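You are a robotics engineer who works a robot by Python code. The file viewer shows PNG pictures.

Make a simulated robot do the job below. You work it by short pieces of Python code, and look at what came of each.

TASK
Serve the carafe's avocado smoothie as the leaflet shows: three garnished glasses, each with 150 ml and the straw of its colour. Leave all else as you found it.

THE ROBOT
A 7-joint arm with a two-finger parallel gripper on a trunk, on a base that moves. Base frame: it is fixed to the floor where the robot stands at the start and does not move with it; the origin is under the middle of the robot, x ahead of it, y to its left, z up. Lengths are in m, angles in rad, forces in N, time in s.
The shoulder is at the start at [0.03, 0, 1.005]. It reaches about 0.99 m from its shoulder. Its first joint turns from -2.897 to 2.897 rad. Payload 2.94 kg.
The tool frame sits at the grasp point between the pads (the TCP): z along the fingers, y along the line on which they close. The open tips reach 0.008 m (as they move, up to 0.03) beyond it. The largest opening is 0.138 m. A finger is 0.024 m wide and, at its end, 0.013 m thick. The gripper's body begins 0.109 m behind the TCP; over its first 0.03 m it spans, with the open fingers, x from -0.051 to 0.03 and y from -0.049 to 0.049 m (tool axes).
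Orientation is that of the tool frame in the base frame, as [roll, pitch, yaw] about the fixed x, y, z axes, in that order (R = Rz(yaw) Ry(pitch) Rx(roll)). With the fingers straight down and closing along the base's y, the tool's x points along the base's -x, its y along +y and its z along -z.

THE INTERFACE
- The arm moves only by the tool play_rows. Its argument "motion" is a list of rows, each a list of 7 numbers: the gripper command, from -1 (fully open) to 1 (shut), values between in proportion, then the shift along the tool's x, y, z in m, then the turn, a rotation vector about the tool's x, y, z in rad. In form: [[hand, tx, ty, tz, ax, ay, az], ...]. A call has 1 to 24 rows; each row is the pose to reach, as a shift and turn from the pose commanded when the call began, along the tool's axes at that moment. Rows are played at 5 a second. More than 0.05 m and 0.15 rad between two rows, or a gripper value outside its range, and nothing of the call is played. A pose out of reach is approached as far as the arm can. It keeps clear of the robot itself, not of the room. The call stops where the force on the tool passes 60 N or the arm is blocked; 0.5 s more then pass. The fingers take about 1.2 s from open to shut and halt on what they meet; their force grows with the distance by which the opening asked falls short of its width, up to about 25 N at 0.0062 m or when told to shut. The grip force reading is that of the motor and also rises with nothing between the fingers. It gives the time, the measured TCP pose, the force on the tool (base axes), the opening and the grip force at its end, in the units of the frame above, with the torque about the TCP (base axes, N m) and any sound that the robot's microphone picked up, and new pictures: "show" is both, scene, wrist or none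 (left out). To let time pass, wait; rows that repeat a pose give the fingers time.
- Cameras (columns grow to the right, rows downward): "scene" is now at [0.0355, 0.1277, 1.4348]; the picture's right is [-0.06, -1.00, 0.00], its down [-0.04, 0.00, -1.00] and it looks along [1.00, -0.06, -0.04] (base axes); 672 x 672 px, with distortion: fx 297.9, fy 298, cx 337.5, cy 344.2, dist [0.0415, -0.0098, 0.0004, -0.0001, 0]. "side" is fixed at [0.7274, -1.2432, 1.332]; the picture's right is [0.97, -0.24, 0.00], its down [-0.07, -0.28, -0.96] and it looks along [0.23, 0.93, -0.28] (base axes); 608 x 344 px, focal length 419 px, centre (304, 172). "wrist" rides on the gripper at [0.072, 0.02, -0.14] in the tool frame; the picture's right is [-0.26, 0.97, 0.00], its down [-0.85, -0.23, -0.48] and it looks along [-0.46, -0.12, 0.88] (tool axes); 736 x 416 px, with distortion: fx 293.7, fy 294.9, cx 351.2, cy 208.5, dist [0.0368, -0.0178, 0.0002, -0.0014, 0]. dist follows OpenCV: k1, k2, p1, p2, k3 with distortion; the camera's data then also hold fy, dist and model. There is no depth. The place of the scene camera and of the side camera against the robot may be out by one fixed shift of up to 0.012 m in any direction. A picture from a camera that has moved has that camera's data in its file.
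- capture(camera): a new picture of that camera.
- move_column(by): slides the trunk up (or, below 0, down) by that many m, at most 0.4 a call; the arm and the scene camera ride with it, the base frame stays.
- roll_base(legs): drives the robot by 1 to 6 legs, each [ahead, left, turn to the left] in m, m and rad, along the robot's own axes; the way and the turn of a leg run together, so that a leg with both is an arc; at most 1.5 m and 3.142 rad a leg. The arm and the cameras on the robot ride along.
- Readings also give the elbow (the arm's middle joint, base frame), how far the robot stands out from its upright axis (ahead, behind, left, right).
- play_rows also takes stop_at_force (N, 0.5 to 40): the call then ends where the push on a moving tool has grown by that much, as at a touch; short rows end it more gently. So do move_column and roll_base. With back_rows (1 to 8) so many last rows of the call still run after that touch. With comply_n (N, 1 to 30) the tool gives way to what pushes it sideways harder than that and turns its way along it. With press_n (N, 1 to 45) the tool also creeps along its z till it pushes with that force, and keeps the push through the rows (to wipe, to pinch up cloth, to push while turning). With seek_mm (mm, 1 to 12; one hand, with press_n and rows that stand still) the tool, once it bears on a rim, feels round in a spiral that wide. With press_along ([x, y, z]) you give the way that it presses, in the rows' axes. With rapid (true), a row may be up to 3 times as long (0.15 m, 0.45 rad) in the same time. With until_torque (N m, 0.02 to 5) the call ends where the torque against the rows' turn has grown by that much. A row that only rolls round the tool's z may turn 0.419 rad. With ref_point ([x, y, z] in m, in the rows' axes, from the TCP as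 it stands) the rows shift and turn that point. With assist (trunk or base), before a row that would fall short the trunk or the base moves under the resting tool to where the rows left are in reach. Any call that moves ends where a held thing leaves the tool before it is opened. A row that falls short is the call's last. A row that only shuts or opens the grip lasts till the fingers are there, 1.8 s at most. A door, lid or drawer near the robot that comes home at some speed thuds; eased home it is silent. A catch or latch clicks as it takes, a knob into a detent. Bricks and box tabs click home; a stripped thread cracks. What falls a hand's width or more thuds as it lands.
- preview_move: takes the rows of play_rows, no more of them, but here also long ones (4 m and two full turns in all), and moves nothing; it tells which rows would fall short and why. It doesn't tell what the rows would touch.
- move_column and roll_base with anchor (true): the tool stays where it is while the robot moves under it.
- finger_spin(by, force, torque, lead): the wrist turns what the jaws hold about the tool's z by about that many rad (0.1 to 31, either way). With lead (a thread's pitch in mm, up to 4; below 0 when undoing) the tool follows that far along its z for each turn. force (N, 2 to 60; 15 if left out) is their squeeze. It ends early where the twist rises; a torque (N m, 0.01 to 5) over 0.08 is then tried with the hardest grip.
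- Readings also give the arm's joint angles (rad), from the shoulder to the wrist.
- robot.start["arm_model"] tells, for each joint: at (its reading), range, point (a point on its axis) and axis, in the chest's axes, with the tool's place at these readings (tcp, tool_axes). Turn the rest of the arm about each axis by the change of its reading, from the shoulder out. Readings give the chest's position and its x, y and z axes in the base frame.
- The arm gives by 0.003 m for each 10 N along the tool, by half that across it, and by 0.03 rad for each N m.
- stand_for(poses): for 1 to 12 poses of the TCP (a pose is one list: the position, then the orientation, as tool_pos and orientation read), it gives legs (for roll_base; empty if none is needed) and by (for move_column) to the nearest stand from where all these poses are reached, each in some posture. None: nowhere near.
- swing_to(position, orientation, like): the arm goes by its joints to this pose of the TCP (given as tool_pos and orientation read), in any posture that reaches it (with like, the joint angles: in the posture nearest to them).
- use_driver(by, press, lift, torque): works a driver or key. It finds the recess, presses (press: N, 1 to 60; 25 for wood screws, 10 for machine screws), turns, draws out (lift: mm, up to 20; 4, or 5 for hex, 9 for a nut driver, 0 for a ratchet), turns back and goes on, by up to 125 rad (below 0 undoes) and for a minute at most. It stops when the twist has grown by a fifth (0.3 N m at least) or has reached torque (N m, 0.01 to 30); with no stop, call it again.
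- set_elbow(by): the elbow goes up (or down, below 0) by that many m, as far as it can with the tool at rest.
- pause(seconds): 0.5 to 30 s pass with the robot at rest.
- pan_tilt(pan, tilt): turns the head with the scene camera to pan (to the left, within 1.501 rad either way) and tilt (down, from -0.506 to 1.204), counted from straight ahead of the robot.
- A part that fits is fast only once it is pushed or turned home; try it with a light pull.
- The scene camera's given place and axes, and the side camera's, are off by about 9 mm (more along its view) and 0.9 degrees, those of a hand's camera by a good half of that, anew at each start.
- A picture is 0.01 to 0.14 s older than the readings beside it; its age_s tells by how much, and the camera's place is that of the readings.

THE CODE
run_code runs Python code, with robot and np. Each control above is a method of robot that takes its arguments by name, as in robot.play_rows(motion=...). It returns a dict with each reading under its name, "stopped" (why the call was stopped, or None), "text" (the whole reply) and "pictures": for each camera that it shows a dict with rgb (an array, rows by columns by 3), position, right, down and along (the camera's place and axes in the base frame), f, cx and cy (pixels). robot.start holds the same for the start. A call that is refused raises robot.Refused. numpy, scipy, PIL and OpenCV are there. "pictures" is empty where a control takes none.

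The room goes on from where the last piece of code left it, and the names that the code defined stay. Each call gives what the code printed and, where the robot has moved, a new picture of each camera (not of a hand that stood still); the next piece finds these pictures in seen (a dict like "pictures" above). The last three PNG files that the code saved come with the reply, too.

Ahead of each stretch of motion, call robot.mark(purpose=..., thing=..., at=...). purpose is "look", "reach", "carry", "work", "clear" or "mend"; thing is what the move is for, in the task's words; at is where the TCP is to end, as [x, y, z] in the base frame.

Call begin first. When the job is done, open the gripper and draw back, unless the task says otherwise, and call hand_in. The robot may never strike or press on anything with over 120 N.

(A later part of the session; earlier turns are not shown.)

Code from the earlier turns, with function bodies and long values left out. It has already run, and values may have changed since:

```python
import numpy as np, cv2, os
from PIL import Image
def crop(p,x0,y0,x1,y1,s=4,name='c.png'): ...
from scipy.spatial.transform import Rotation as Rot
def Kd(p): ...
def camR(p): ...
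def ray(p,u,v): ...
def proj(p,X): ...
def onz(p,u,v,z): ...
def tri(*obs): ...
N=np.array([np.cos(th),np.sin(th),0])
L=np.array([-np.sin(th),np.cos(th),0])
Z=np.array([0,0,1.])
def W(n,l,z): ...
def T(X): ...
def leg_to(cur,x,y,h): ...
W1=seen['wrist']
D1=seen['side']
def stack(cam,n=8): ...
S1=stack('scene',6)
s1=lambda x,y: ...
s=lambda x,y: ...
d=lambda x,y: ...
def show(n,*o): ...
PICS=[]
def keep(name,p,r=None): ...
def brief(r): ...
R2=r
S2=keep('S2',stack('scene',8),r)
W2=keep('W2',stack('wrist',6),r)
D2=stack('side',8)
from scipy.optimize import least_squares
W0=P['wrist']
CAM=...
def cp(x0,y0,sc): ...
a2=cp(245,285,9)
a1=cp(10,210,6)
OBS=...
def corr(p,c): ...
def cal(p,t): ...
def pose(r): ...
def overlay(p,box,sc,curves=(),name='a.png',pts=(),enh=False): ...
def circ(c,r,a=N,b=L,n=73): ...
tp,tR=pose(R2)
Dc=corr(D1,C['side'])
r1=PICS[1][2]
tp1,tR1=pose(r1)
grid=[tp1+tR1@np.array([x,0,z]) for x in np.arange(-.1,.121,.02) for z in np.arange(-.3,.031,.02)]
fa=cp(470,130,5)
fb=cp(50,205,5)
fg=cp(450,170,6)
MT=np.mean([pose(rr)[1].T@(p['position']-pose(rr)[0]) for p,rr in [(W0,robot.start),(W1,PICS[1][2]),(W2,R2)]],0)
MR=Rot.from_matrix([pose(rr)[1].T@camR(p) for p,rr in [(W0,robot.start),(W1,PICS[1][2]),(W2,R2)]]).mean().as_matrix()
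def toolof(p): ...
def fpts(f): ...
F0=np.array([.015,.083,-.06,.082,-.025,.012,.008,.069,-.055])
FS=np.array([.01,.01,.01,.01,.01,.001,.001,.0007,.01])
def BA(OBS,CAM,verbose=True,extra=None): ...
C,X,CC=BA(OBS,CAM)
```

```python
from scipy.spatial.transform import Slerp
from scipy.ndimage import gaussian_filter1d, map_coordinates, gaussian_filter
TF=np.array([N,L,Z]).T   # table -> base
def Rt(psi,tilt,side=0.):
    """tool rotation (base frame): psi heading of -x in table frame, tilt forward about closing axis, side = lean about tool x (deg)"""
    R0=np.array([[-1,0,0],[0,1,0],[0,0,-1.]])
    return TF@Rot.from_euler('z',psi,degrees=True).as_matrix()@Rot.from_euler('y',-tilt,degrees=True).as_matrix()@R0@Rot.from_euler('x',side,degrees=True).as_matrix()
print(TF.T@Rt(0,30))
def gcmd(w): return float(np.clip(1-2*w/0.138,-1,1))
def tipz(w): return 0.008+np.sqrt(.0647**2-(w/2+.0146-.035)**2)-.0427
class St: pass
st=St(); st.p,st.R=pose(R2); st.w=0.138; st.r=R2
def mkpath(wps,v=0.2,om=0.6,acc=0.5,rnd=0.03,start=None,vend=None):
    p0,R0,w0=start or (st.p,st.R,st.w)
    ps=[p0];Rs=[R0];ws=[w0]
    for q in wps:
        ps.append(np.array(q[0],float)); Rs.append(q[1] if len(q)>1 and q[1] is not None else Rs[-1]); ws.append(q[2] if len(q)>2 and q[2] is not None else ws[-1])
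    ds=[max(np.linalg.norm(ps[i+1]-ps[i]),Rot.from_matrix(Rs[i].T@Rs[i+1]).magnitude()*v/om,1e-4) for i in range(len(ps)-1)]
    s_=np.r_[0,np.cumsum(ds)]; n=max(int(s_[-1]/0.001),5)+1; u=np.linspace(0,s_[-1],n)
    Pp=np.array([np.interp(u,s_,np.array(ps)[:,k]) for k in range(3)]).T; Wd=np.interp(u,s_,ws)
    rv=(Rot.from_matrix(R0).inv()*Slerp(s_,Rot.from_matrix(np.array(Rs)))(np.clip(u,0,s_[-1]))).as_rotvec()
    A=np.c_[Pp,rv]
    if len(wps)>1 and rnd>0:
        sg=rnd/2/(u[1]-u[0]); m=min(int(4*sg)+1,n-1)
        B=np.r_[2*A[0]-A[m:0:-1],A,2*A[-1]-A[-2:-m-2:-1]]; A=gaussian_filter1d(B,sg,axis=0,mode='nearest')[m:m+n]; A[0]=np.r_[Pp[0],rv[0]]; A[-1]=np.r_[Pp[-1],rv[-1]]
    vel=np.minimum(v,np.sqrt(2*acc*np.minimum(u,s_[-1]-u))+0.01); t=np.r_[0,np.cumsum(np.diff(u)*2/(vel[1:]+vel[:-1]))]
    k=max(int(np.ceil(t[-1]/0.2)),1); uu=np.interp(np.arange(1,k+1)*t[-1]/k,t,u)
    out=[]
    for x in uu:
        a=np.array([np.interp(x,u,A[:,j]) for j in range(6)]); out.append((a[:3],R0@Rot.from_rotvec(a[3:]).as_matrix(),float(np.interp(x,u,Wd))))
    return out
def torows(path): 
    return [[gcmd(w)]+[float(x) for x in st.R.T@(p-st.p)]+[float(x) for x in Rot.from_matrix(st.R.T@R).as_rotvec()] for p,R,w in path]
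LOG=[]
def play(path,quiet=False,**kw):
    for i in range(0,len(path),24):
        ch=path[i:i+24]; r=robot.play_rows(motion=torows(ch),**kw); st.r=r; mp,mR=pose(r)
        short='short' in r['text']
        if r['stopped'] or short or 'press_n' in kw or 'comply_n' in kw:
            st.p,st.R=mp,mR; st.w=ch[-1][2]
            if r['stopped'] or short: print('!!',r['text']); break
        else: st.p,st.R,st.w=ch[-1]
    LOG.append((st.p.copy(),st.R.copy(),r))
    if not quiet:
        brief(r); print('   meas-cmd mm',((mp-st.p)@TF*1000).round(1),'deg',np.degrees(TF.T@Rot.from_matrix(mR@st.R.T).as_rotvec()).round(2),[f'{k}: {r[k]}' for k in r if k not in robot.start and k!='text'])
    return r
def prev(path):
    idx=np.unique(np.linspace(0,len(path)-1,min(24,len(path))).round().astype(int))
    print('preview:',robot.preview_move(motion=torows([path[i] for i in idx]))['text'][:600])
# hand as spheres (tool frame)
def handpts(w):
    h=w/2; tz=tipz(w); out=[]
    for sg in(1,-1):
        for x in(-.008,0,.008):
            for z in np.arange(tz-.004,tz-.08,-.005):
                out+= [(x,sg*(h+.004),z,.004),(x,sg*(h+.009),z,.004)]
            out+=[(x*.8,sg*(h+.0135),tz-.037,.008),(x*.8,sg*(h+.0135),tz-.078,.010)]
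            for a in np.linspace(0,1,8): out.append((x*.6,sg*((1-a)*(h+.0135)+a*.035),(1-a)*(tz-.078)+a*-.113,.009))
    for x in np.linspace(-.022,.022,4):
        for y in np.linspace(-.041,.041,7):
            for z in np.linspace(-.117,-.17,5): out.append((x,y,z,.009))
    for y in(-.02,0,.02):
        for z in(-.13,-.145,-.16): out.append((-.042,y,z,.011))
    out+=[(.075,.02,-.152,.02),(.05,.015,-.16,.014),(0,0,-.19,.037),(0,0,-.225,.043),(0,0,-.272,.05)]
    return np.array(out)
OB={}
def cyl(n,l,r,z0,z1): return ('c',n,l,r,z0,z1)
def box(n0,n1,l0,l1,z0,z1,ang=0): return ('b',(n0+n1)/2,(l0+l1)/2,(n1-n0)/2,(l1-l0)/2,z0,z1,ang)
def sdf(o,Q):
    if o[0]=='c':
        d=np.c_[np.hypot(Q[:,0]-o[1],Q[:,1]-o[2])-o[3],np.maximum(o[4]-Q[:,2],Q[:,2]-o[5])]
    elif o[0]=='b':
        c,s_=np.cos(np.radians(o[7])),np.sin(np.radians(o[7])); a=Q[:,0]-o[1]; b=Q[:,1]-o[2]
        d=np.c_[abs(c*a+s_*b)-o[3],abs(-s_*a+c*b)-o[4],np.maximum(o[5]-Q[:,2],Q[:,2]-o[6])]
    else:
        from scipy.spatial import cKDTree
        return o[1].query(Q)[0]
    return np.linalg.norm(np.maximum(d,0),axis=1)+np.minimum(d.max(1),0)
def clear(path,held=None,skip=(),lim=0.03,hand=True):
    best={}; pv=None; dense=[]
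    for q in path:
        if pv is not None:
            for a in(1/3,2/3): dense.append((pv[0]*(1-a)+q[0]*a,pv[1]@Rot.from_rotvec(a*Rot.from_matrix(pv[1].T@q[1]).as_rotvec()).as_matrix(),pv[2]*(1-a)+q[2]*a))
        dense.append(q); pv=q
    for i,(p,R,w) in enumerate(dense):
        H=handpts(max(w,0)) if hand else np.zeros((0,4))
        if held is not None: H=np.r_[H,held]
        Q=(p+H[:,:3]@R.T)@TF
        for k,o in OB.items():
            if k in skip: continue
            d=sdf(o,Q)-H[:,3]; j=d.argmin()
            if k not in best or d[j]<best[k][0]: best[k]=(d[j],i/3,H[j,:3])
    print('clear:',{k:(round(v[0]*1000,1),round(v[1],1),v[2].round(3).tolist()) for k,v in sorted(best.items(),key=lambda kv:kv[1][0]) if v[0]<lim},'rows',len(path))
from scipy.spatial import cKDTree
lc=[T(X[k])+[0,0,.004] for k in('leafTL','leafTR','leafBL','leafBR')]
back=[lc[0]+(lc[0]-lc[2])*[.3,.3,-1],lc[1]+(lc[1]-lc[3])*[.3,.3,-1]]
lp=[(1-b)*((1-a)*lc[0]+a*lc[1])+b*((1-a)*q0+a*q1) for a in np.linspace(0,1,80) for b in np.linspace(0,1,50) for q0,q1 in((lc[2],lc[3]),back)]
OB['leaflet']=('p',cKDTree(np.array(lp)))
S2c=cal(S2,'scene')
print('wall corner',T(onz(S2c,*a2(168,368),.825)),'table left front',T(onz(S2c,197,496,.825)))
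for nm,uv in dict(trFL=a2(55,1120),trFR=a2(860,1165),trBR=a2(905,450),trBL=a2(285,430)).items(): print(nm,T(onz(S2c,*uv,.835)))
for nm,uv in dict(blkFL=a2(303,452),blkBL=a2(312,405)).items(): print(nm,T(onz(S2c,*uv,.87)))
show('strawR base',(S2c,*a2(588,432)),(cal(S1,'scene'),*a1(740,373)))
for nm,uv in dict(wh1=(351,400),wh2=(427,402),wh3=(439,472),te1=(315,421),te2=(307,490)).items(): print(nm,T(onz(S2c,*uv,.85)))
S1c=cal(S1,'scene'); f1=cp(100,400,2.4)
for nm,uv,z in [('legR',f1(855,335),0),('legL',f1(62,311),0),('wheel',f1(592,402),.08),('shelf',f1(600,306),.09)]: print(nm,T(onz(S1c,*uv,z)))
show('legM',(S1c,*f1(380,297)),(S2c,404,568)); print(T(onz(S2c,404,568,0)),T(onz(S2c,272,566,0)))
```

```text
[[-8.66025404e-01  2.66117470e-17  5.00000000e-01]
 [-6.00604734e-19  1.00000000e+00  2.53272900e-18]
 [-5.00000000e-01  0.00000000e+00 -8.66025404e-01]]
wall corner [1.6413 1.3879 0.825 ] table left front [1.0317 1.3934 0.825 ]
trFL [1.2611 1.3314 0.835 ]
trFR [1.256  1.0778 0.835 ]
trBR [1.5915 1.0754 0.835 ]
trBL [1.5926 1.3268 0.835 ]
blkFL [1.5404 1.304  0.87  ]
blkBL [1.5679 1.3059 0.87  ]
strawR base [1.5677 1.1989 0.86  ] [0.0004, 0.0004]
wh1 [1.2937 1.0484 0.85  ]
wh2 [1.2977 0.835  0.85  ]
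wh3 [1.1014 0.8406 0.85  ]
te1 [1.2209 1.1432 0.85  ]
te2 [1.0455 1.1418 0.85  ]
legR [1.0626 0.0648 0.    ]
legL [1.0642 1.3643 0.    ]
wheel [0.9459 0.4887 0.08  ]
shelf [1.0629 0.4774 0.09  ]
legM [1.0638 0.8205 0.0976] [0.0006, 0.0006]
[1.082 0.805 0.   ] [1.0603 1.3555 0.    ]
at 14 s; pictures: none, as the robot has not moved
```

```python
ZT=0.825
OB.update(table=box(1.034,1.65,0,1.39,0,ZT),wallL=box(0,2,1.39,1.6,0,3),wallB=box(1.645,2,0,2,0,3),
 white=box(1.095,1.30,.835,1.05,ZT,.853),teal=box(1.04,1.225,1.14,1.35,ZT,.853),
 car=cyl(1.499,.991,.038,ZT,.98),carN=cyl(1.499,.991,.032,ZT,1.025),
 gR=cyl(1.422,1.193,.028,ZT,.957),gY=cyl(1.494,1.195,.028,ZT,.957),gB=cyl(1.572,1.139,.028,ZT,.957),
 cY=cyl(1.298,1.218,.032,ZT,.853),cB=cyl(1.393,1.267,.032,ZT,.853),cR=cyl(1.500,1.285,.032,ZT,.853),
 blk=box(1.553,1.583,1.178,1.31,ZT,.864),sR=cyl(1.5675,1.199,.004,ZT,1.015),sY=cyl(1.568,1.2436,.004,ZT,1.015),sB=cyl(1.568,1.289,.004,ZT,1.015),
 board=box(1.49-.0585,1.49+.0585,.719-.174,.719+.174,ZT,.84,21.9))
for i in range(6): OB['sl%d'%i]=box(1.286+.0405*i-.004,1.286+.0405*i+.004,1.101,1.145,ZT,.878)
Rg=Rt(22,18)
tipY=W(1.298,1.218,0.845)
pre=tipY-Rg[:,2]*(0.027+0.075)
path=mkpath([(W(1.2,1.12,1.09),Rt(18,14),0.10),(pre,Rg,0.088)],v=0.25,rnd=0.08)
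clear(path); prev(path)
robot.mark(purpose='reach',thing='yellow coaster',at=list(tipY-Rg[:,2]*0.027))
r=play(path)
def look(name,scene=True):
    w=stack('wrist',4); CAM['W'+name]=('wrist',w); keep('W'+name,w,st.r)
    s_=None
    if scene: s_=stack('scene',4); CAM['S'+name]=('scene',s_); keep('S'+name,s_,st.r)
    t_,R_=toolof(w); print('camtool-cmd mm',((t_-st.p)@TF*1000).round(1),np.degrees(TF.T@Rot.from_matrix(R_@st.R.T).as_rotvec()).round(2))
    return w,s_
W3,S3=look('3'); crop(W3,0,0,736,416,2,'a.png')
```

```text
clear: {} rows 13
preview: every row is in reach
stop None | t 18.1 | tcp [1.2666 1.2073 0.9439] | F [-0.6, -0.3, -0.5] | M [0.02, -0.02, 0.01] | w 0.0881 0.1 | q [-0.614, 0.641, -0.03, 1.854, -0.15, 0.349, 0.347] | elbow [0.9892 1.0435 1.4602]
   meas-cmd mm [-2.2  1.1  1.9] deg [-0.15  0.14  0.03] ["joints allow a turn about the tool's z of: [3.665, -4.189]"]
camtool-cmd mm [-2.1 -1.1  0.4] [-0.21  0.08 -0.12]
at 18 s; pictures: scene, wrist, side, a.png
```

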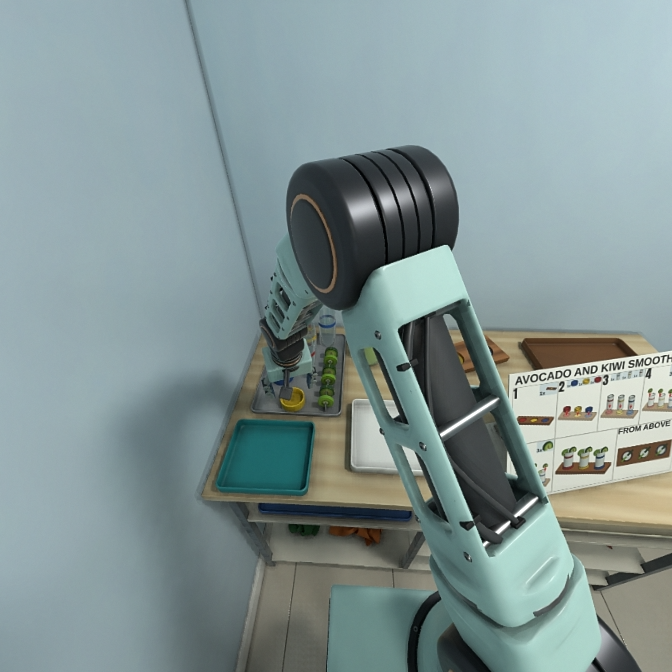

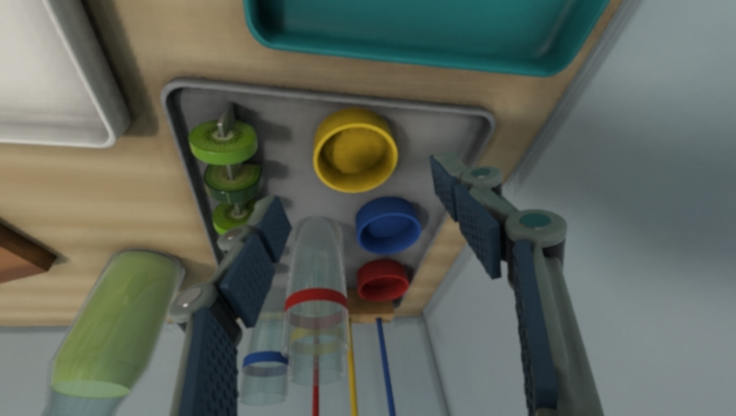

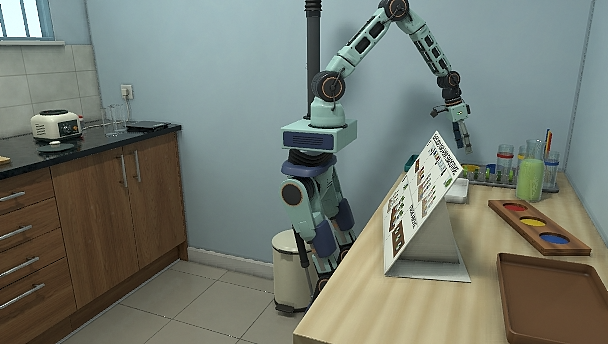

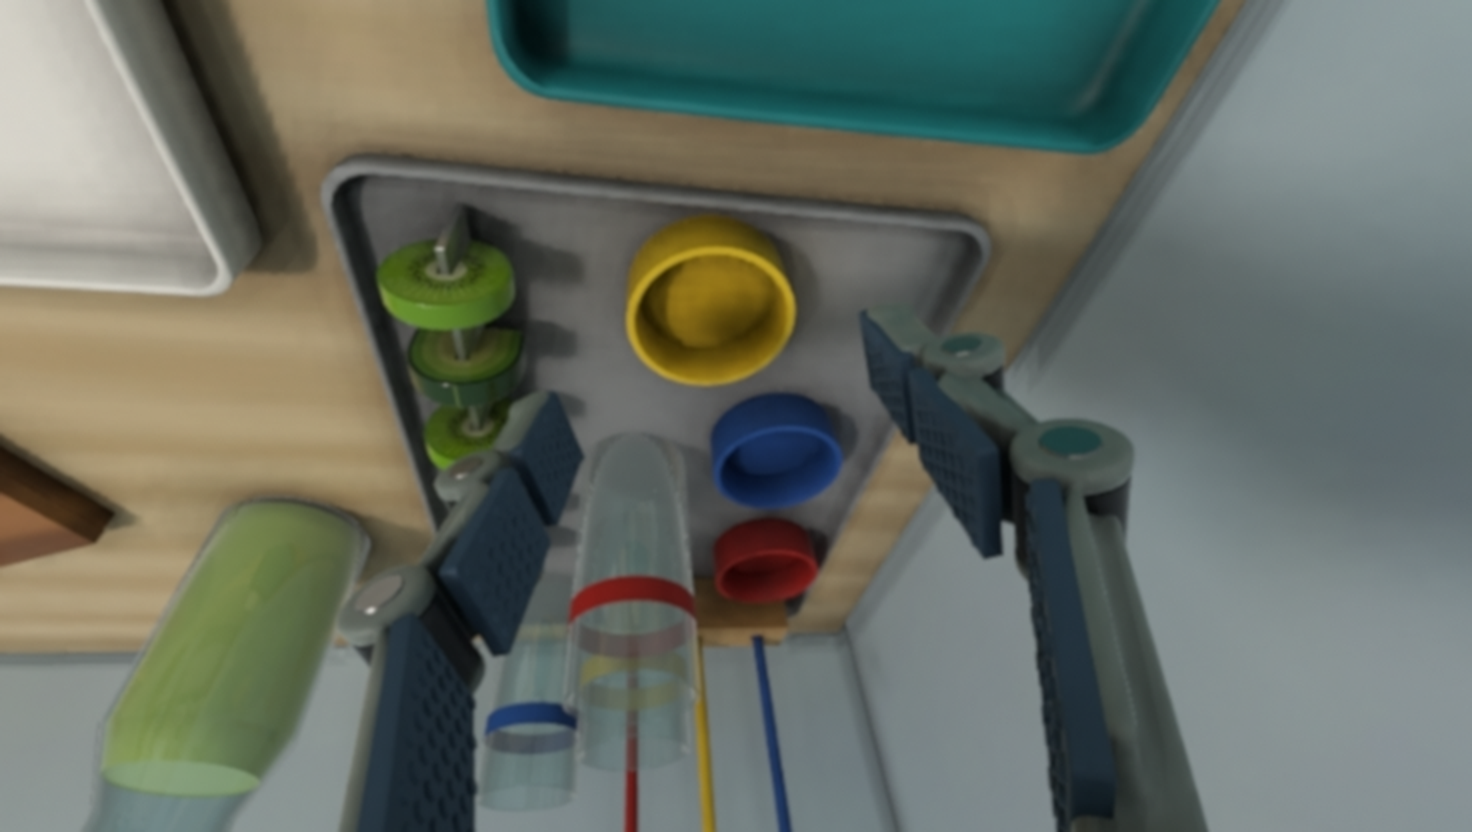

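```python
crop(W3,170,85,440,215,5.5,'a.png'); crop(W3,220,190,440,416,6,'b.png')
print(st.r['text'])
print(robot.capture(camera='wrist')['text'])
```

```text
clock: 18.1
tool_pos: [1.7355, 0.2232, 0.9439]
orientation: [-3.14, 0.311, 2.893]
contact_force: [-0.6, -0.3, -0.5]
wrist_torque: [0.02, -0.02, 0.01]
width: 0.0881
gripper_force: 0.1
joint angles: [-0.614, 0.641, -0.03, 1.854, -0.15, 0.349, 0.347]
elbow: [1.415, 0.2553, 1.4602]
joints allow a turn about the tool's z of: [3.665, -4.189]
trunk travel left (down, up): [-0.413, 0.041]
robot x, y, heading: [1.1498, 0.2828, -0.629]
stands out: [0.546, 0.283, 0.359, 0.283]
chest position: [1.1499, 0.2798, 1.1912]
chest axes: [[0.809, -0.5878, 0.0001], [0.5878, 0.809, 0.0001], [-0.0002, 0.0, 1.0]]
head pan, tilt: [0.049, 0.749]
taken
at 18 s; pictures: a.png, b.png
```

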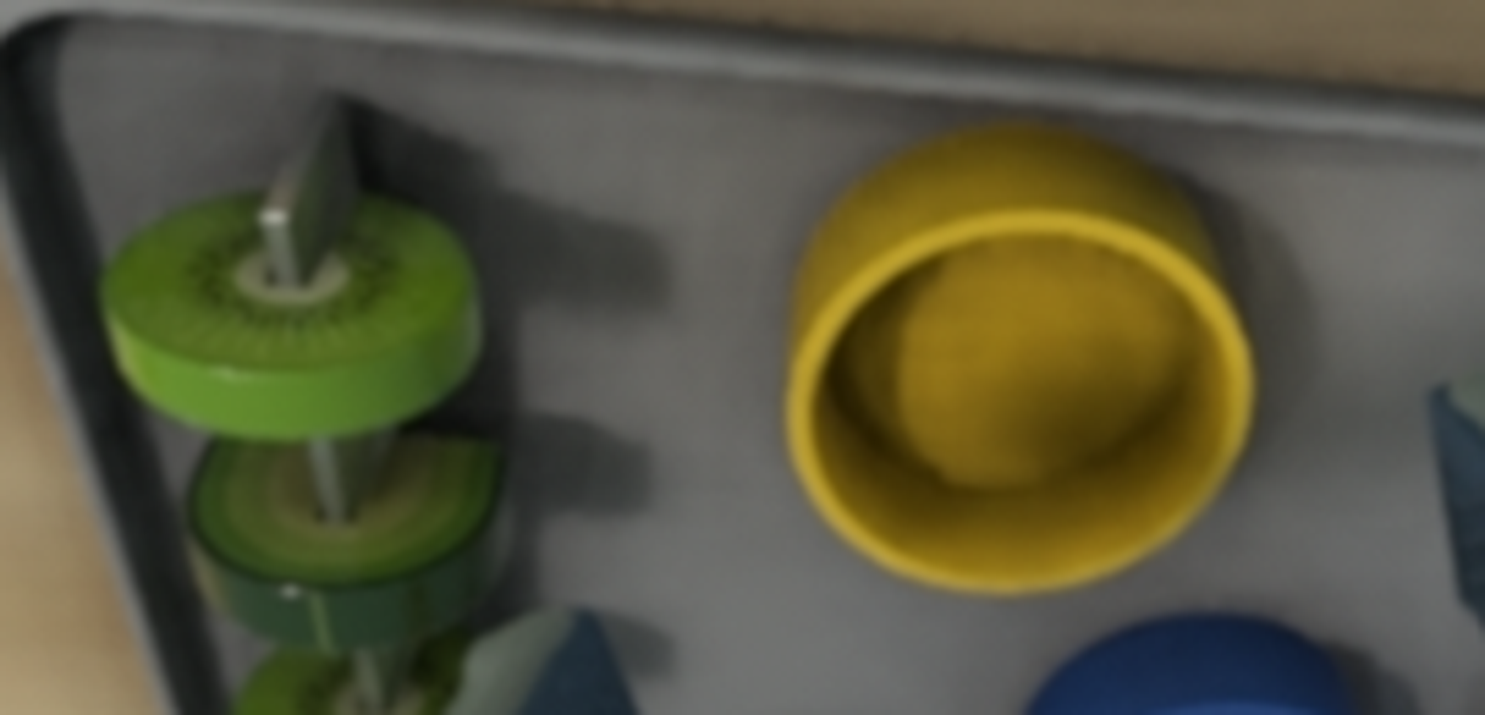

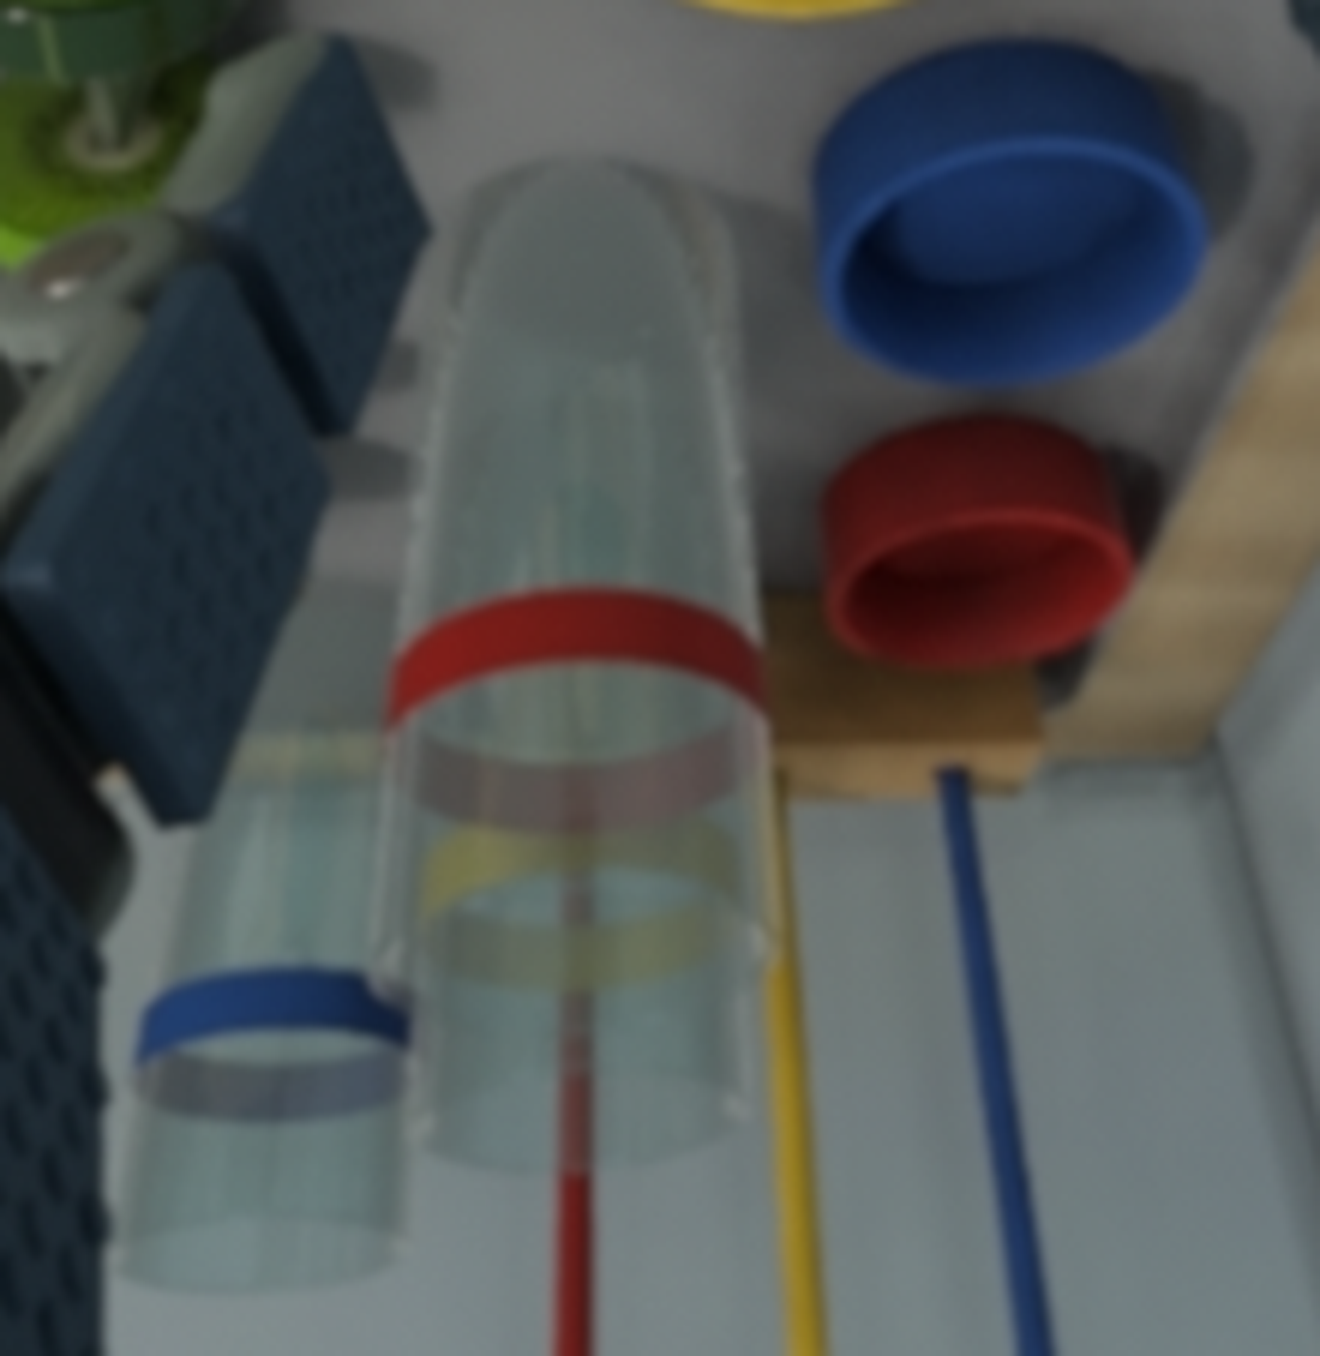

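```python
def pj(p,Xs):
    c=(np.atleast_2d(Xs)-p['position'])@np.array([p['right'],p['down'],p['along']]).T
    x=c[:,0]/c[:,2]; y=c[:,1]/c[:,2]; k1,k2,p1,p2,k3=p.get('dist',np.zeros(5)); r2=x*x+y*y; f=1+k1*r2+k2*r2*r2
    return np.c_[p['f']*(x*f+2*p1*x*y+p2*(r2+2*x*x))+p['cx'],p.get('fy',p['f'])*(y*f+p1*(r2+2*y*y)+2*p2*x*y)+p['cy']]
PAR={};PRI={}
def par(k,v,sig=None):
    PAR[k]=np.atleast_1d(np.array(v,float)); PRI[k]=(PAR[k].copy(),np.ones_like(PAR[k])*(1. if sig is None else np.array(sig)))
par('C_scene',np.zeros(6),[.008]*3+[.01]*3);par('C_side',np.zeros(6),[.008]*3+[.01]*3);par('C_wrist',np.zeros(6),[.003,.003,.006]+[.006]*3)
for t in C: PAR['C_'+t]=C[t].copy()
def addcam(c):
    if 'E_'+c not in PAR: par('E_'+c,np.zeros(6),[.0008]*3+[.0015]*3)
def cam(c,P_=None):
    P_=P_ or PAR; addcam(c); return corr(CAM[c][1],P_['C_'+CAM[c][0]]+P_.get('E_'+c,np.zeros(6)))
def TW(q): return np.atleast_2d(q)@TF.T
BLK={}  # name -> dict(cam, keys, fn(P)->Nx3 base pts, uv, nrm or None, sig)
def addpt(n,c,uv,sig=.5):
    addcam(c); BLK['pt_%s_%s'%(n,c)]=dict(cam=c,keys=[n],fn=lambda P_,n=n:TW(P_[n][:3]),uv=np.array([uv]),nrm=None,sig=sig)
def bres(b,P_):
    if b.get('tool'):
        p=CAM[b['cam']][1]; cc=corr(p,P_['C_wrist']) if CAM[b['cam']][0]=='wrist' else cam(b['cam'],P_)
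    else: cc=cam(b['cam'],P_)
    e=pj(cc,b['fn'](P_))-b['uv']
    return (e.ravel() if b['nrm'] is None else (e*b['nrm']).sum(1))/b['sig']
def solve(free=None,blocks=None,it=6,verbose=False):
    bl=[BLK[k] for k in (blocks or BLK)]
    dep=lambda b:b['keys']+['C_'+CAM[b['cam']][0],'E_'+b['cam']]
    if free is None: free=sorted({k for b in bl for k in dep(b)})
    bl=[b for b in bl if set(dep(b))&set(free)]
    off={};n=0
    for k in free: off[k]=n;n+=len(PAR[k])
    for _ in range(it):
        H=np.zeros((n,n));g=np.zeros(n)
        for k in free:
            m,s_=PRI[k]; i=np.arange(off[k],off[k]+len(m)); H[i,i]+=1/s_**2; g[i]+=(PAR[k]-m)/s_**2
        for b in bl:
            r0=bres(b,PAR); w=1/np.sqrt(1+(r0*b['sig']/b.get('rob',.7))**2) ; w=w*(abs(r0*b['sig'])<b.get('cut',99)); idx=[];J=[]
            for k in dep(b):
                if k in off:
                    for j in range(len(PAR[k])):
                        Q=dict(PAR); v=PAR[k].copy(); v[j]+=1e-5; Q[k]=v; J.append((bres(b,Q)-r0)/1e-5); idx.append(off[k]+j)
            J=np.array(J).T; H[np.ix_(idx,idx)]+=J.T@(J*w[:,None]); g[idx]+=J.T@(w*r0)
        dx=-np.linalg.solve(H,g)
        for k in free: PAR[k]=PAR[k]+dx[off[k]:off[k]+len(PAR[k])]
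        if abs(dx).max()<2e-5: break
    sd=np.sqrt(np.diag(np.linalg.inv(H))); global SD; SD={k:sd[off[k]:off[k]+len(PAR[k])] for k in free}
def rep(*ks):
    for k in ks: print(k,PAR[k].round(4).tolist(),'sd mm',(SD[k]*1000).round(1).tolist() if k in SD else '')
def addcurve(name,c,keys,fn,rng=2.5,thr=3.,mask=None,sig=None,tool=False,weights=(1,1,1),sign=0):
    """fn(P)->Nx3 ordered pts. finds edges along the normals"""
    addcam(c); p=CAM[c][1]; cc=corr(p,PAR['C_wrist']) if tool and CAM[c][0]=='wrist' else cam(c)
    uv=pj(cc,fn(PAR)); t=np.gradient(uv,axis=0); nr=np.c_[t[:,1],-t[:,0]]; nr/=np.linalg.norm(nr,axis=1)[:,None]+1e-12
    ss=np.arange(-rng-.5,rng+.51,.125); Q=uv[:,None]+ss[None,:,None]*nr[:,None]
    img=p['rgb'].astype(float)
    I=np.stack([map_coordinates(gaussian_filter(img[...,k],.5),[Q[...,1],Q[...,0]],order=3,mode='nearest') for k in range(3)],-1)
    G=np.gradient(I,.125,axis=1)
    if callable(weights): G=np.gradient(weights(I),.125,axis=1); G=G*sign if sign else abs(G)
    else: G=np.linalg.norm(G*np.array(weights),axis=-1)
    j=G.argmax(1); ok=(j>2)&(j<len(ss)-3)&(G.max(1)>thr)&(uv[:,0]>3)&(uv[:,1]>3)&(uv[:,0]<img.shape[1]-4)&(uv[:,1]<img.shape[0]-4)
    if mask is not None: ok&=mask(uv)
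    if ok.sum()<3: BLK.pop(name,None); return 0
    e=uv+ss[j][:,None]*nr; ln=np.linalg.norm(t[ok],axis=1).sum()
    s_=(sig or .3)*np.sqrt(max(ok.sum()/max(min(ln/4,6),1),1))
    BLK[name]=dict(cam=c,keys=keys,fn=lambda P_:fn(P_)[ok],uv=e[ok],nrm=nr[ok],sig=s_,rob=.4,tool=tool)
    return ok.sum()
def arc(c,r,z,a0,a1,n=30):
    a=np.radians(np.linspace(a0,a1,n)); return TW(np.c_[c[0]+r*np.cos(a),c[1]+r*np.sin(a),np.full(n,z)])
def bear(c,q):
    v=T(cam(c)['position'])-np.r_[q[:2],0]; return np.degrees(np.arctan2(v[1],v[0]))
def vline(c,r,z0,z1,a,n=12):
    a=np.radians(a); return TW(np.c_[np.full(n,c[0]+r*np.cos(a)),np.full(n,c[1]+r*np.sin(a)),np.linspace(z0,z1,n)])
def showb(c,box_,sc,name='a.png',sel='',enh=False,curves=()):
    cc=cam(c); im=overlay(cc,box_,sc,curves,None,enh=enh)
    for k,b in BLK.items():
        if b['cam']==c and sel in k:
            c2=corr(CAM[c][1],PAR['C_wrist']) if b.get('tool') and CAM[c][0]=='wrist' else cc
            for u in (b['uv']+.5-box_[:2])*sc: cv2.circle(im,tuple(u.round().astype(int).tolist()),2,(0,255,255),-1)
            for u in (pj(c2,b['fn'](PAR))+.5-box_[:2])*sc: cv2.circle(im,tuple(u.round().astype(int).tolist()),1,(255,0,255),-1)
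    if name: Image.fromarray(im).save(name)
    return im
for n in OBS:
    if n in('cY','cB','cR','hR','hY','hB','k0'): continue
    par(n,T(X[n]))
    for c,uv in OBS[n].items(): addpt(n,c,uv,.6)
par('fing',F0,FS*[1,1,1,1,1,1,1.5,1,1]); t2,R2m=toolof(W2)
for i in range(len(fpts(F0))):
    c,q,uv=fpts(F0)[i]
    BLK['f%d'%i]=dict(cam=c,keys=['fing'],fn=lambda P_,i=i:(t2+R2m@np.array(fpts(P_['fing'])[i][1]))[None],uv=np.array([uv]),nrm=None,sig=.6 if i<8 else 1.5,tool=True)
w3=cp(0,0,2); w3b=cp(220,190,6); w3a=cp(170,85,5.5)
addpt('bFL','W3',w3(98,542),1.); par('sBb',[1.568,1.289,.86]); addpt('sBb','W3',w3b(950,770)); addpt('sBb','S2',a2(356,428))
par('wc',[1.64,1.388,.825]); addpt('wc','W3',w3b(1218,745),1); addpt('wc','S2',a2(168,368),1)
par('cY',[1.298,1.218]);par('cB',[1.393,1.267]);par('cR',[1.50,1.285]);par('cdim',[.031,.827,.850])
def coaster(k,c,rng=2.5,top=(60,300),bot=(-70,70),mask=None):
    b=bear(c,PAR[k])
    chroma={'cY':lambda I:I[...,0]+I[...,1]-2*I[...,2],'cB':lambda I:2*I[...,2]-I[...,0]-I[...,1],'cR':lambda I:2*I[...,0]-I[...,1]-I[...,2]}[k[:2]]
    addcurve(k+c+'t',c,[k,'cdim'],lambda P_:arc(P_[k],P_['cdim'][0],P_['cdim'][2],b+top[0],b+top[1]),rng,weights=chroma,mask=mask)
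    if bot: addcurve(k+c+'b',c,[k,'cdim'],lambda P_:arc(P_[k],P_['cdim'][0],P_['cdim'][1],b+bot[0],b+bot[1]),rng,weights=chroma,mask=mask)
for rng in(5,3,2):
    for k,c in[('cY','W3'),('cB','W3'),('cR','W3'),('cY','W2'),('cB','W2'),('cY','S2'),('cB','S2'),('cR','S2'),('cY','S1'),('cB','S1')]: coaster(k,c,rng if c=='W3' else min(rng,2.5),top=(90,270))
    solve()
rep('C_wrist','C_scene','E_W3','E_W2','cY','cB','cR','cdim','fing','bFL','bFR','leafBL','leafBR','wc')
showb('W3',(290,95,440,315),6)
```

```text
C_wrist [-0.0029, -0.0046, 0.0103, -0.0033, -0.0028, 0.0048] sd mm [0.4, 0.8, 1.5, 2.0, 2.0, 1.0]
C_scene [-0.008, -0.0036, 0.0007, -0.0024, -0.0024, 0.0078] sd mm [1.6, 1.7, 1.5, 1.9, 1.7, 1.6]
E_W3 [0.0003, -0.0001, -0.0001, 0.0, 0.0005, 0.0006] sd mm [0.7, 0.7, 0.7, 1.3, 1.4, 1.4]
E_W2 [-0.0, 0.0002, 0.0, -0.0004, -0.0007, -0.0005] sd mm [0.6, 0.7, 0.6, 1.3, 1.2, 1.2]
cY [1.3028, 1.2181] sd mm [1.1, 0.9]
cB [1.3967, 1.2669] sd mm [1.3, 1.0]
cR [1.51, 1.2836] sd mm [1.6, 1.2]
cdim [0.0343, 0.8249, 0.8491] sd mm [0.2, 1.9, 1.9]
fing [0.0119, 0.0837, -0.0692, 0.0829, -0.0289, 0.0112, 0.0073, 0.0695, -0.0666] sd mm [0.7, 0.5, 1.5, 0.5, 1.6, 0.3, 1.3, 0.5, 1.4]
bFL [1.3729, 0.8585, 0.837] sd mm [1.9, 1.4, 2.6]
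bFR [1.5024, 0.5359, 0.8369] sd mm [1.9, 1.5, 2.4]
leafBL [1.0592, 0.7006, 0.8232] sd mm [1.2, 1.0, 2.2]
leafBR [1.1547, 0.2924, 0.8201] sd mm [1.5, 1.1, 2.6]
wc [1.6514, 1.3904, 0.8199] sd mm [13.4, 6.0, 7.2]
at 18 s; pictures: a.png
```

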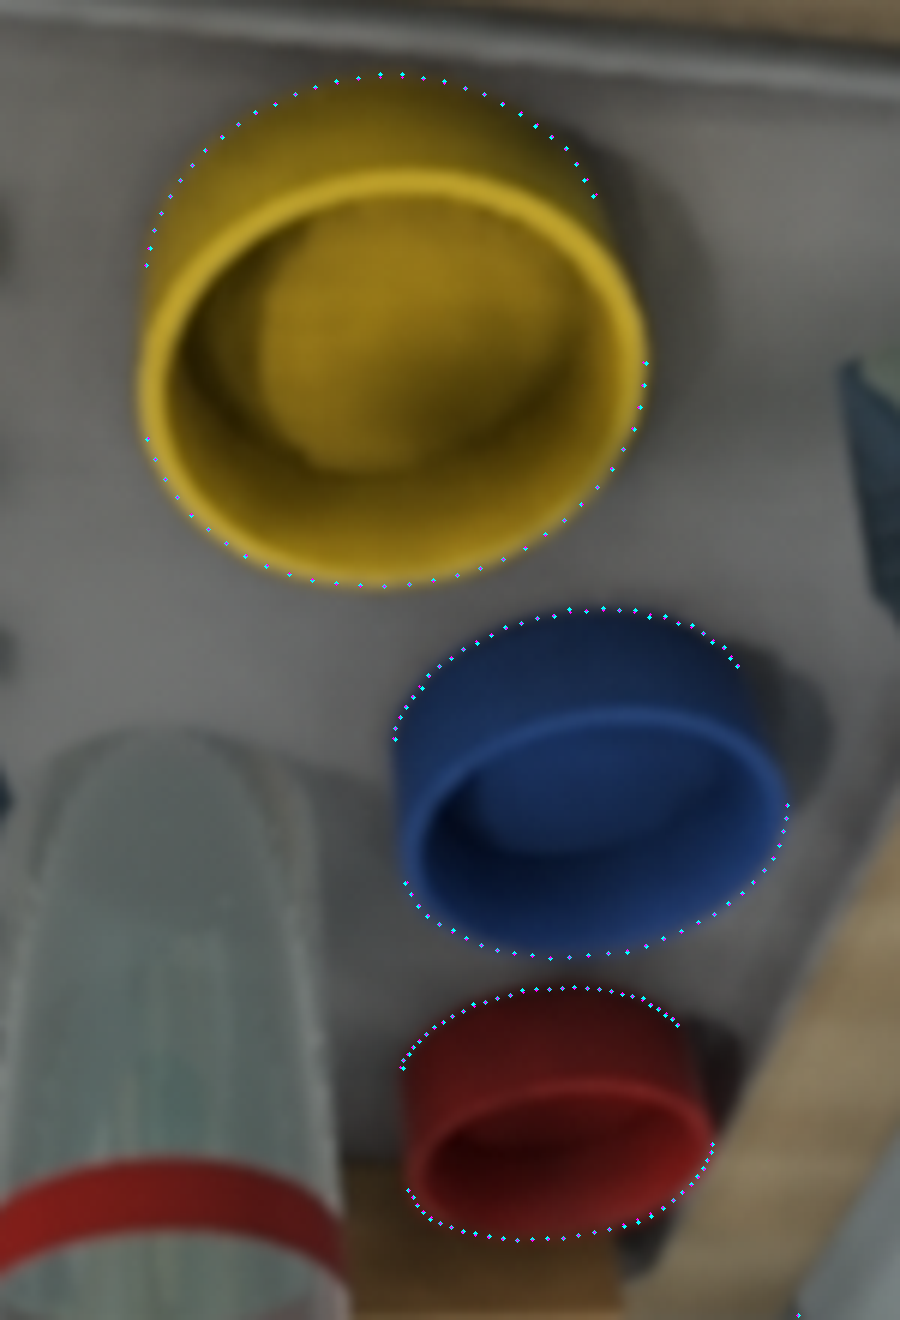

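```python
par('brd',[1.491,.718,np.radians(21.9),.112]); par('hdim',[.035,.837,.828])
def hole(P_,i):
    b=P_['brd']; return np.array([b[0]+(i-1)*b[3]*np.sin(b[2]),b[1]-(i-1)*b[3]*np.cos(b[2])])
lum=lambda I:I.sum(-1)
def holes(c,rng=2,which=(0,1,2),mask=None):
    for i in which:
        b=bear(c,hole(PAR,i))
        ch=[lambda I:I[...,0]-2*I[...,1]+.5*I[...,2],lambda I:I[...,1]-I[...,2],lambda I:I[...,2]-I[...,0]][i]
        addcurve('h%d%sn'%(i,c),c,['brd','hdim'],lambda P_,i=i,b=b:arc(hole(P_,i),P_['hdim'][0],P_['hdim'][1],b-70,b+70),rng,weights=ch,mask=mask)
        addcurve('h%d%sb'%(i,c),c,['brd','hdim'],lambda P_,i=i,b=b:arc(hole(P_,i),P_['hdim'][0],P_['hdim'][2],b+125,b+235),rng,weights=ch,mask=mask)
for rng in(2.5,2):
    for c in('W2','S2','D'): holes(c,rng)
    solve()
rep('brd','hdim','cdim','bFL','bFR','bBR','bBL','C_wrist'); print([hole(PAR,i).round(4) for i in range(3)])
cs=[arc(hole(PAR,i),PAR['hdim'][0],PAR['hdim'][1],0,360,60) for i in range(3)]
showb('D',(490,195,585,255),14,'a.png',curves=cs); showb('W2',(295,205,425,300),10,'b.png',curves=cs)
# finger tips at this opening
t3,R3=toolof(W3); cw=corr(W3,PAR['C_wrist'])
def onplane_tool(p,uv,axis,val):
    t_,R_=toolof(p); o,r_=ray(corr(p,PAR['C_wrist']),*uv); o=R_.T@(o-t_); r_=R_.T@r_; return (o+r_*(val-o[axis])/r_[axis]).round(4)
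kx=PAR['fing'][0]
print('A+',onplane_tool(W3,w3(1070,440),0,kx),'B+',onplane_tool(W3,w3(963,346),0,kx),'A-',onplane_tool(W3,w3(379,594),0,kx),'B-',onplane_tool(W3,w3(464,470),0,kx), 'model adv',tipz(.088)-.008)
```

```text
brd [1.4925, 0.718, 0.3864, 0.1124] sd mm [1.4, 0.8, 2.4, 0.3]
hdim [0.0345, 0.8374, 0.8293] sd mm [0.2, 2.0, 2.0]
cdim [0.0343, 0.8252, 0.8494] sd mm [0.2, 1.8, 1.9]
bFL [1.3726, 0.8587, 0.8373] sd mm [1.9, 1.4, 2.6]
bFR [1.5022, 0.5362, 0.837] sd mm [1.9, 1.5, 2.3]
bBR [1.6111, 0.578, 0.8371] sd mm [2.0, 1.5, 2.4]
bBL [1.475, 0.901, 0.8403] sd mm [3.3, 1.4, 3.7]
C_wrist [-0.003, -0.0045, 0.0103, -0.003, -0.0022, 0.0049] sd mm [0.4, 0.8, 1.5, 1.9, 2.0, 1.0]
[array([1.4502, 0.8221]), array([1.4925, 0.718 ]), array([1.5349, 0.6138])]
A+ [ 0.0117  0.0589 -0.0514] B+ [ 0.0117  0.0578 -0.012 ] A- [ 0.0117 -0.0593 -0.0517] B- [ 0.0117 -0.0582 -0.0128] model adv 0.01754226091374724
at 18 s; pictures: a.png, b.png
```

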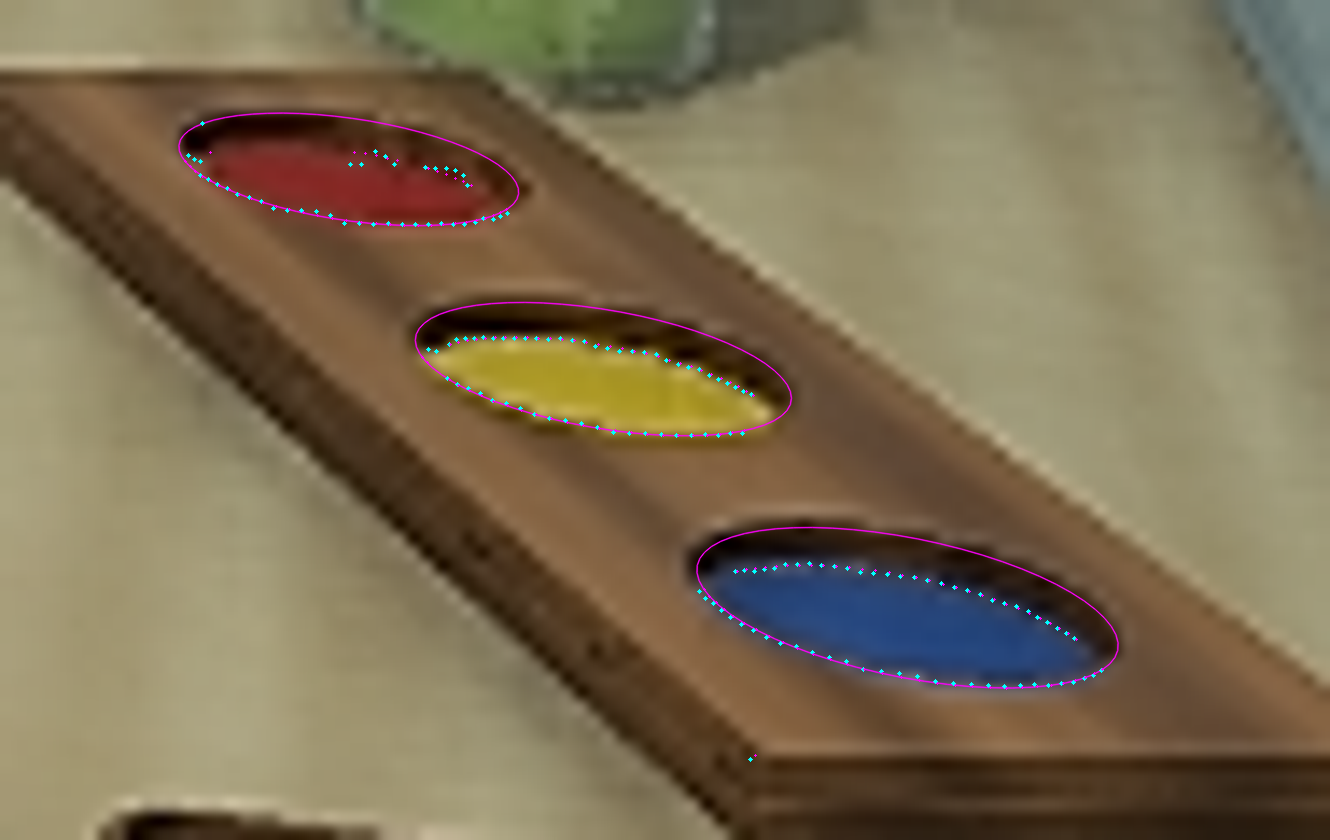

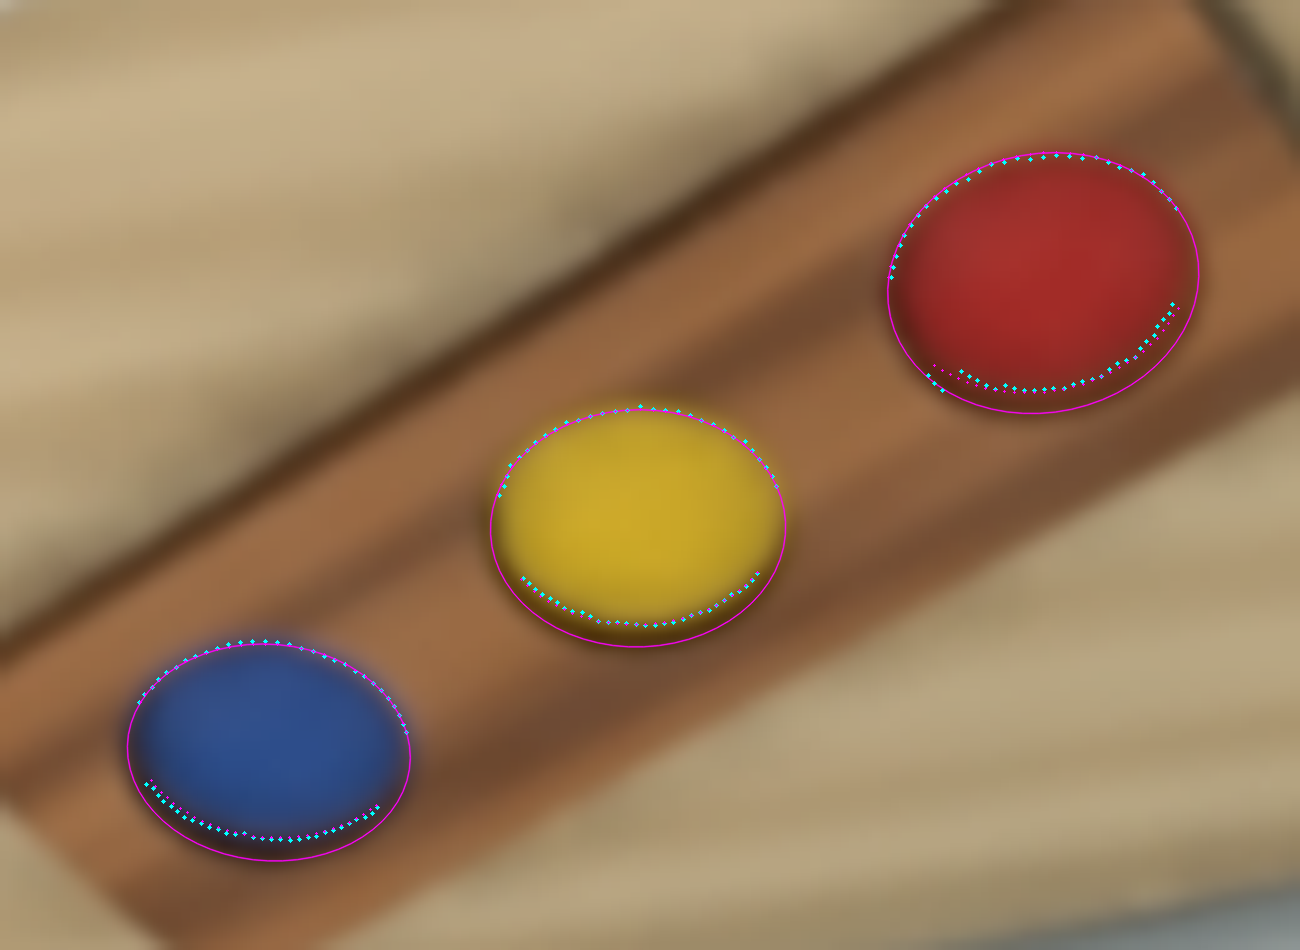

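```python
def toolE(c): return toolof(corr(CAM[c][1],PAR['E_'+c]))
def sync(c,rot=0.5):
    t_,R_=toolE(c); print('sync mm',((t_-st.p)@TF*1000).round(1),np.degrees(TF.T@Rot.from_matrix(R_@st.R.T).as_rotvec()).round(2))
    st.p=t_; st.R=st.R@Rot.from_rotvec(rot*Rot.from_matrix(st.R.T@R_).as_rotvec()).as_matrix()
def grip(w,**kw):
    return play([(st.p,st.R,w)],**kw)
sync('W3')
ZT=0.821
for k in('cY','cB','cR'): OB[k]=cyl(*PAR[k],.0343,ZT,.8494)
OB['table']=box(1.034,1.65,0,1.39,0,ZT); OB['board']=box(1.4925-.0585,1.4925+.0585,.718-.174,.718+.174,ZT,.8374,22.1)
GZ=0.0235  # pad point along tool z that sits on the coaster's axis, 4.5 mm under its rim
gp=W(*PAR['cY'],PAR['cdim'][2]-.0045)-Rg[:,2]*GZ
path=mkpath([(gp-Rg[:,2]*0.03,Rg,0.084),(gp,Rg,0.082)],v=0.12,acc=.3,rnd=.02)
clear(path,lim=.02)
robot.mark(purpose='reach',thing='yellow coaster',at=list(gp))
r=play(path)
r=grip(0.0)
W4,_=look('4',False); crop(W4,200,80,560,330,4,'a.png')
```

```text
sync mm [-2.4 -0.7  0.6] [-0.16  0.07 -0.13]
clear: {'cY': (np.float64(6.7), 4.0, [0.0, 0.045, 0.023]), 'sl1': (np.float64(12.9), 4.0, [0.0, -0.054, -0.01]), 'sl0': (np.float64(14.3), 3.0, [0.006, -0.055, -0.01]), 'table': (np.float64(18.2), 4.0, [0.008, 0.045, 0.023])} rows 5
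stop None | t 19.9 | tcp [1.3    1.2169 0.8673] | F [0.4, -0.2, -0.2] | M [0.01, 0.03, -0.01] | w 0.0821 0.1 | q [-0.588, 0.857, -0.026, 1.716, -0.152, 0.262, 0.332] | elbow [1.0343 1.072  1.401 ]
   meas-cmd mm [4.  1.3 0.1] deg [ 0.09 -0.14  0.24] ["joints allow a turn about the tool's z of: [3.665, -4.189]"]
stop None | t 20.9 | tcp [1.2997 1.2171 0.8674] | F [-0.4, 0.0, 0.0] | M [-0.04, 0.0, -0.02] | w 0.0687 24.5 | q [-0.588, 0.857, -0.026, 1.716, -0.152, 0.262, 0.333] | elbow [1.0343 1.072  1.401 ]
   meas-cmd mm [3.7 1.6 0.2] deg [ 0.09 -0.14  0.24] ['mean force: [-0.31, 0.05, -0.1]', "joints allow a turn about the tool's z of: [3.665, -4.189]"]
camtool-cmd mm [ 3.4 -1.5 -0.6] [ 0.03 -0.13  0.15]
at 21 s; pictures: scene, wrist, side, a.png
```

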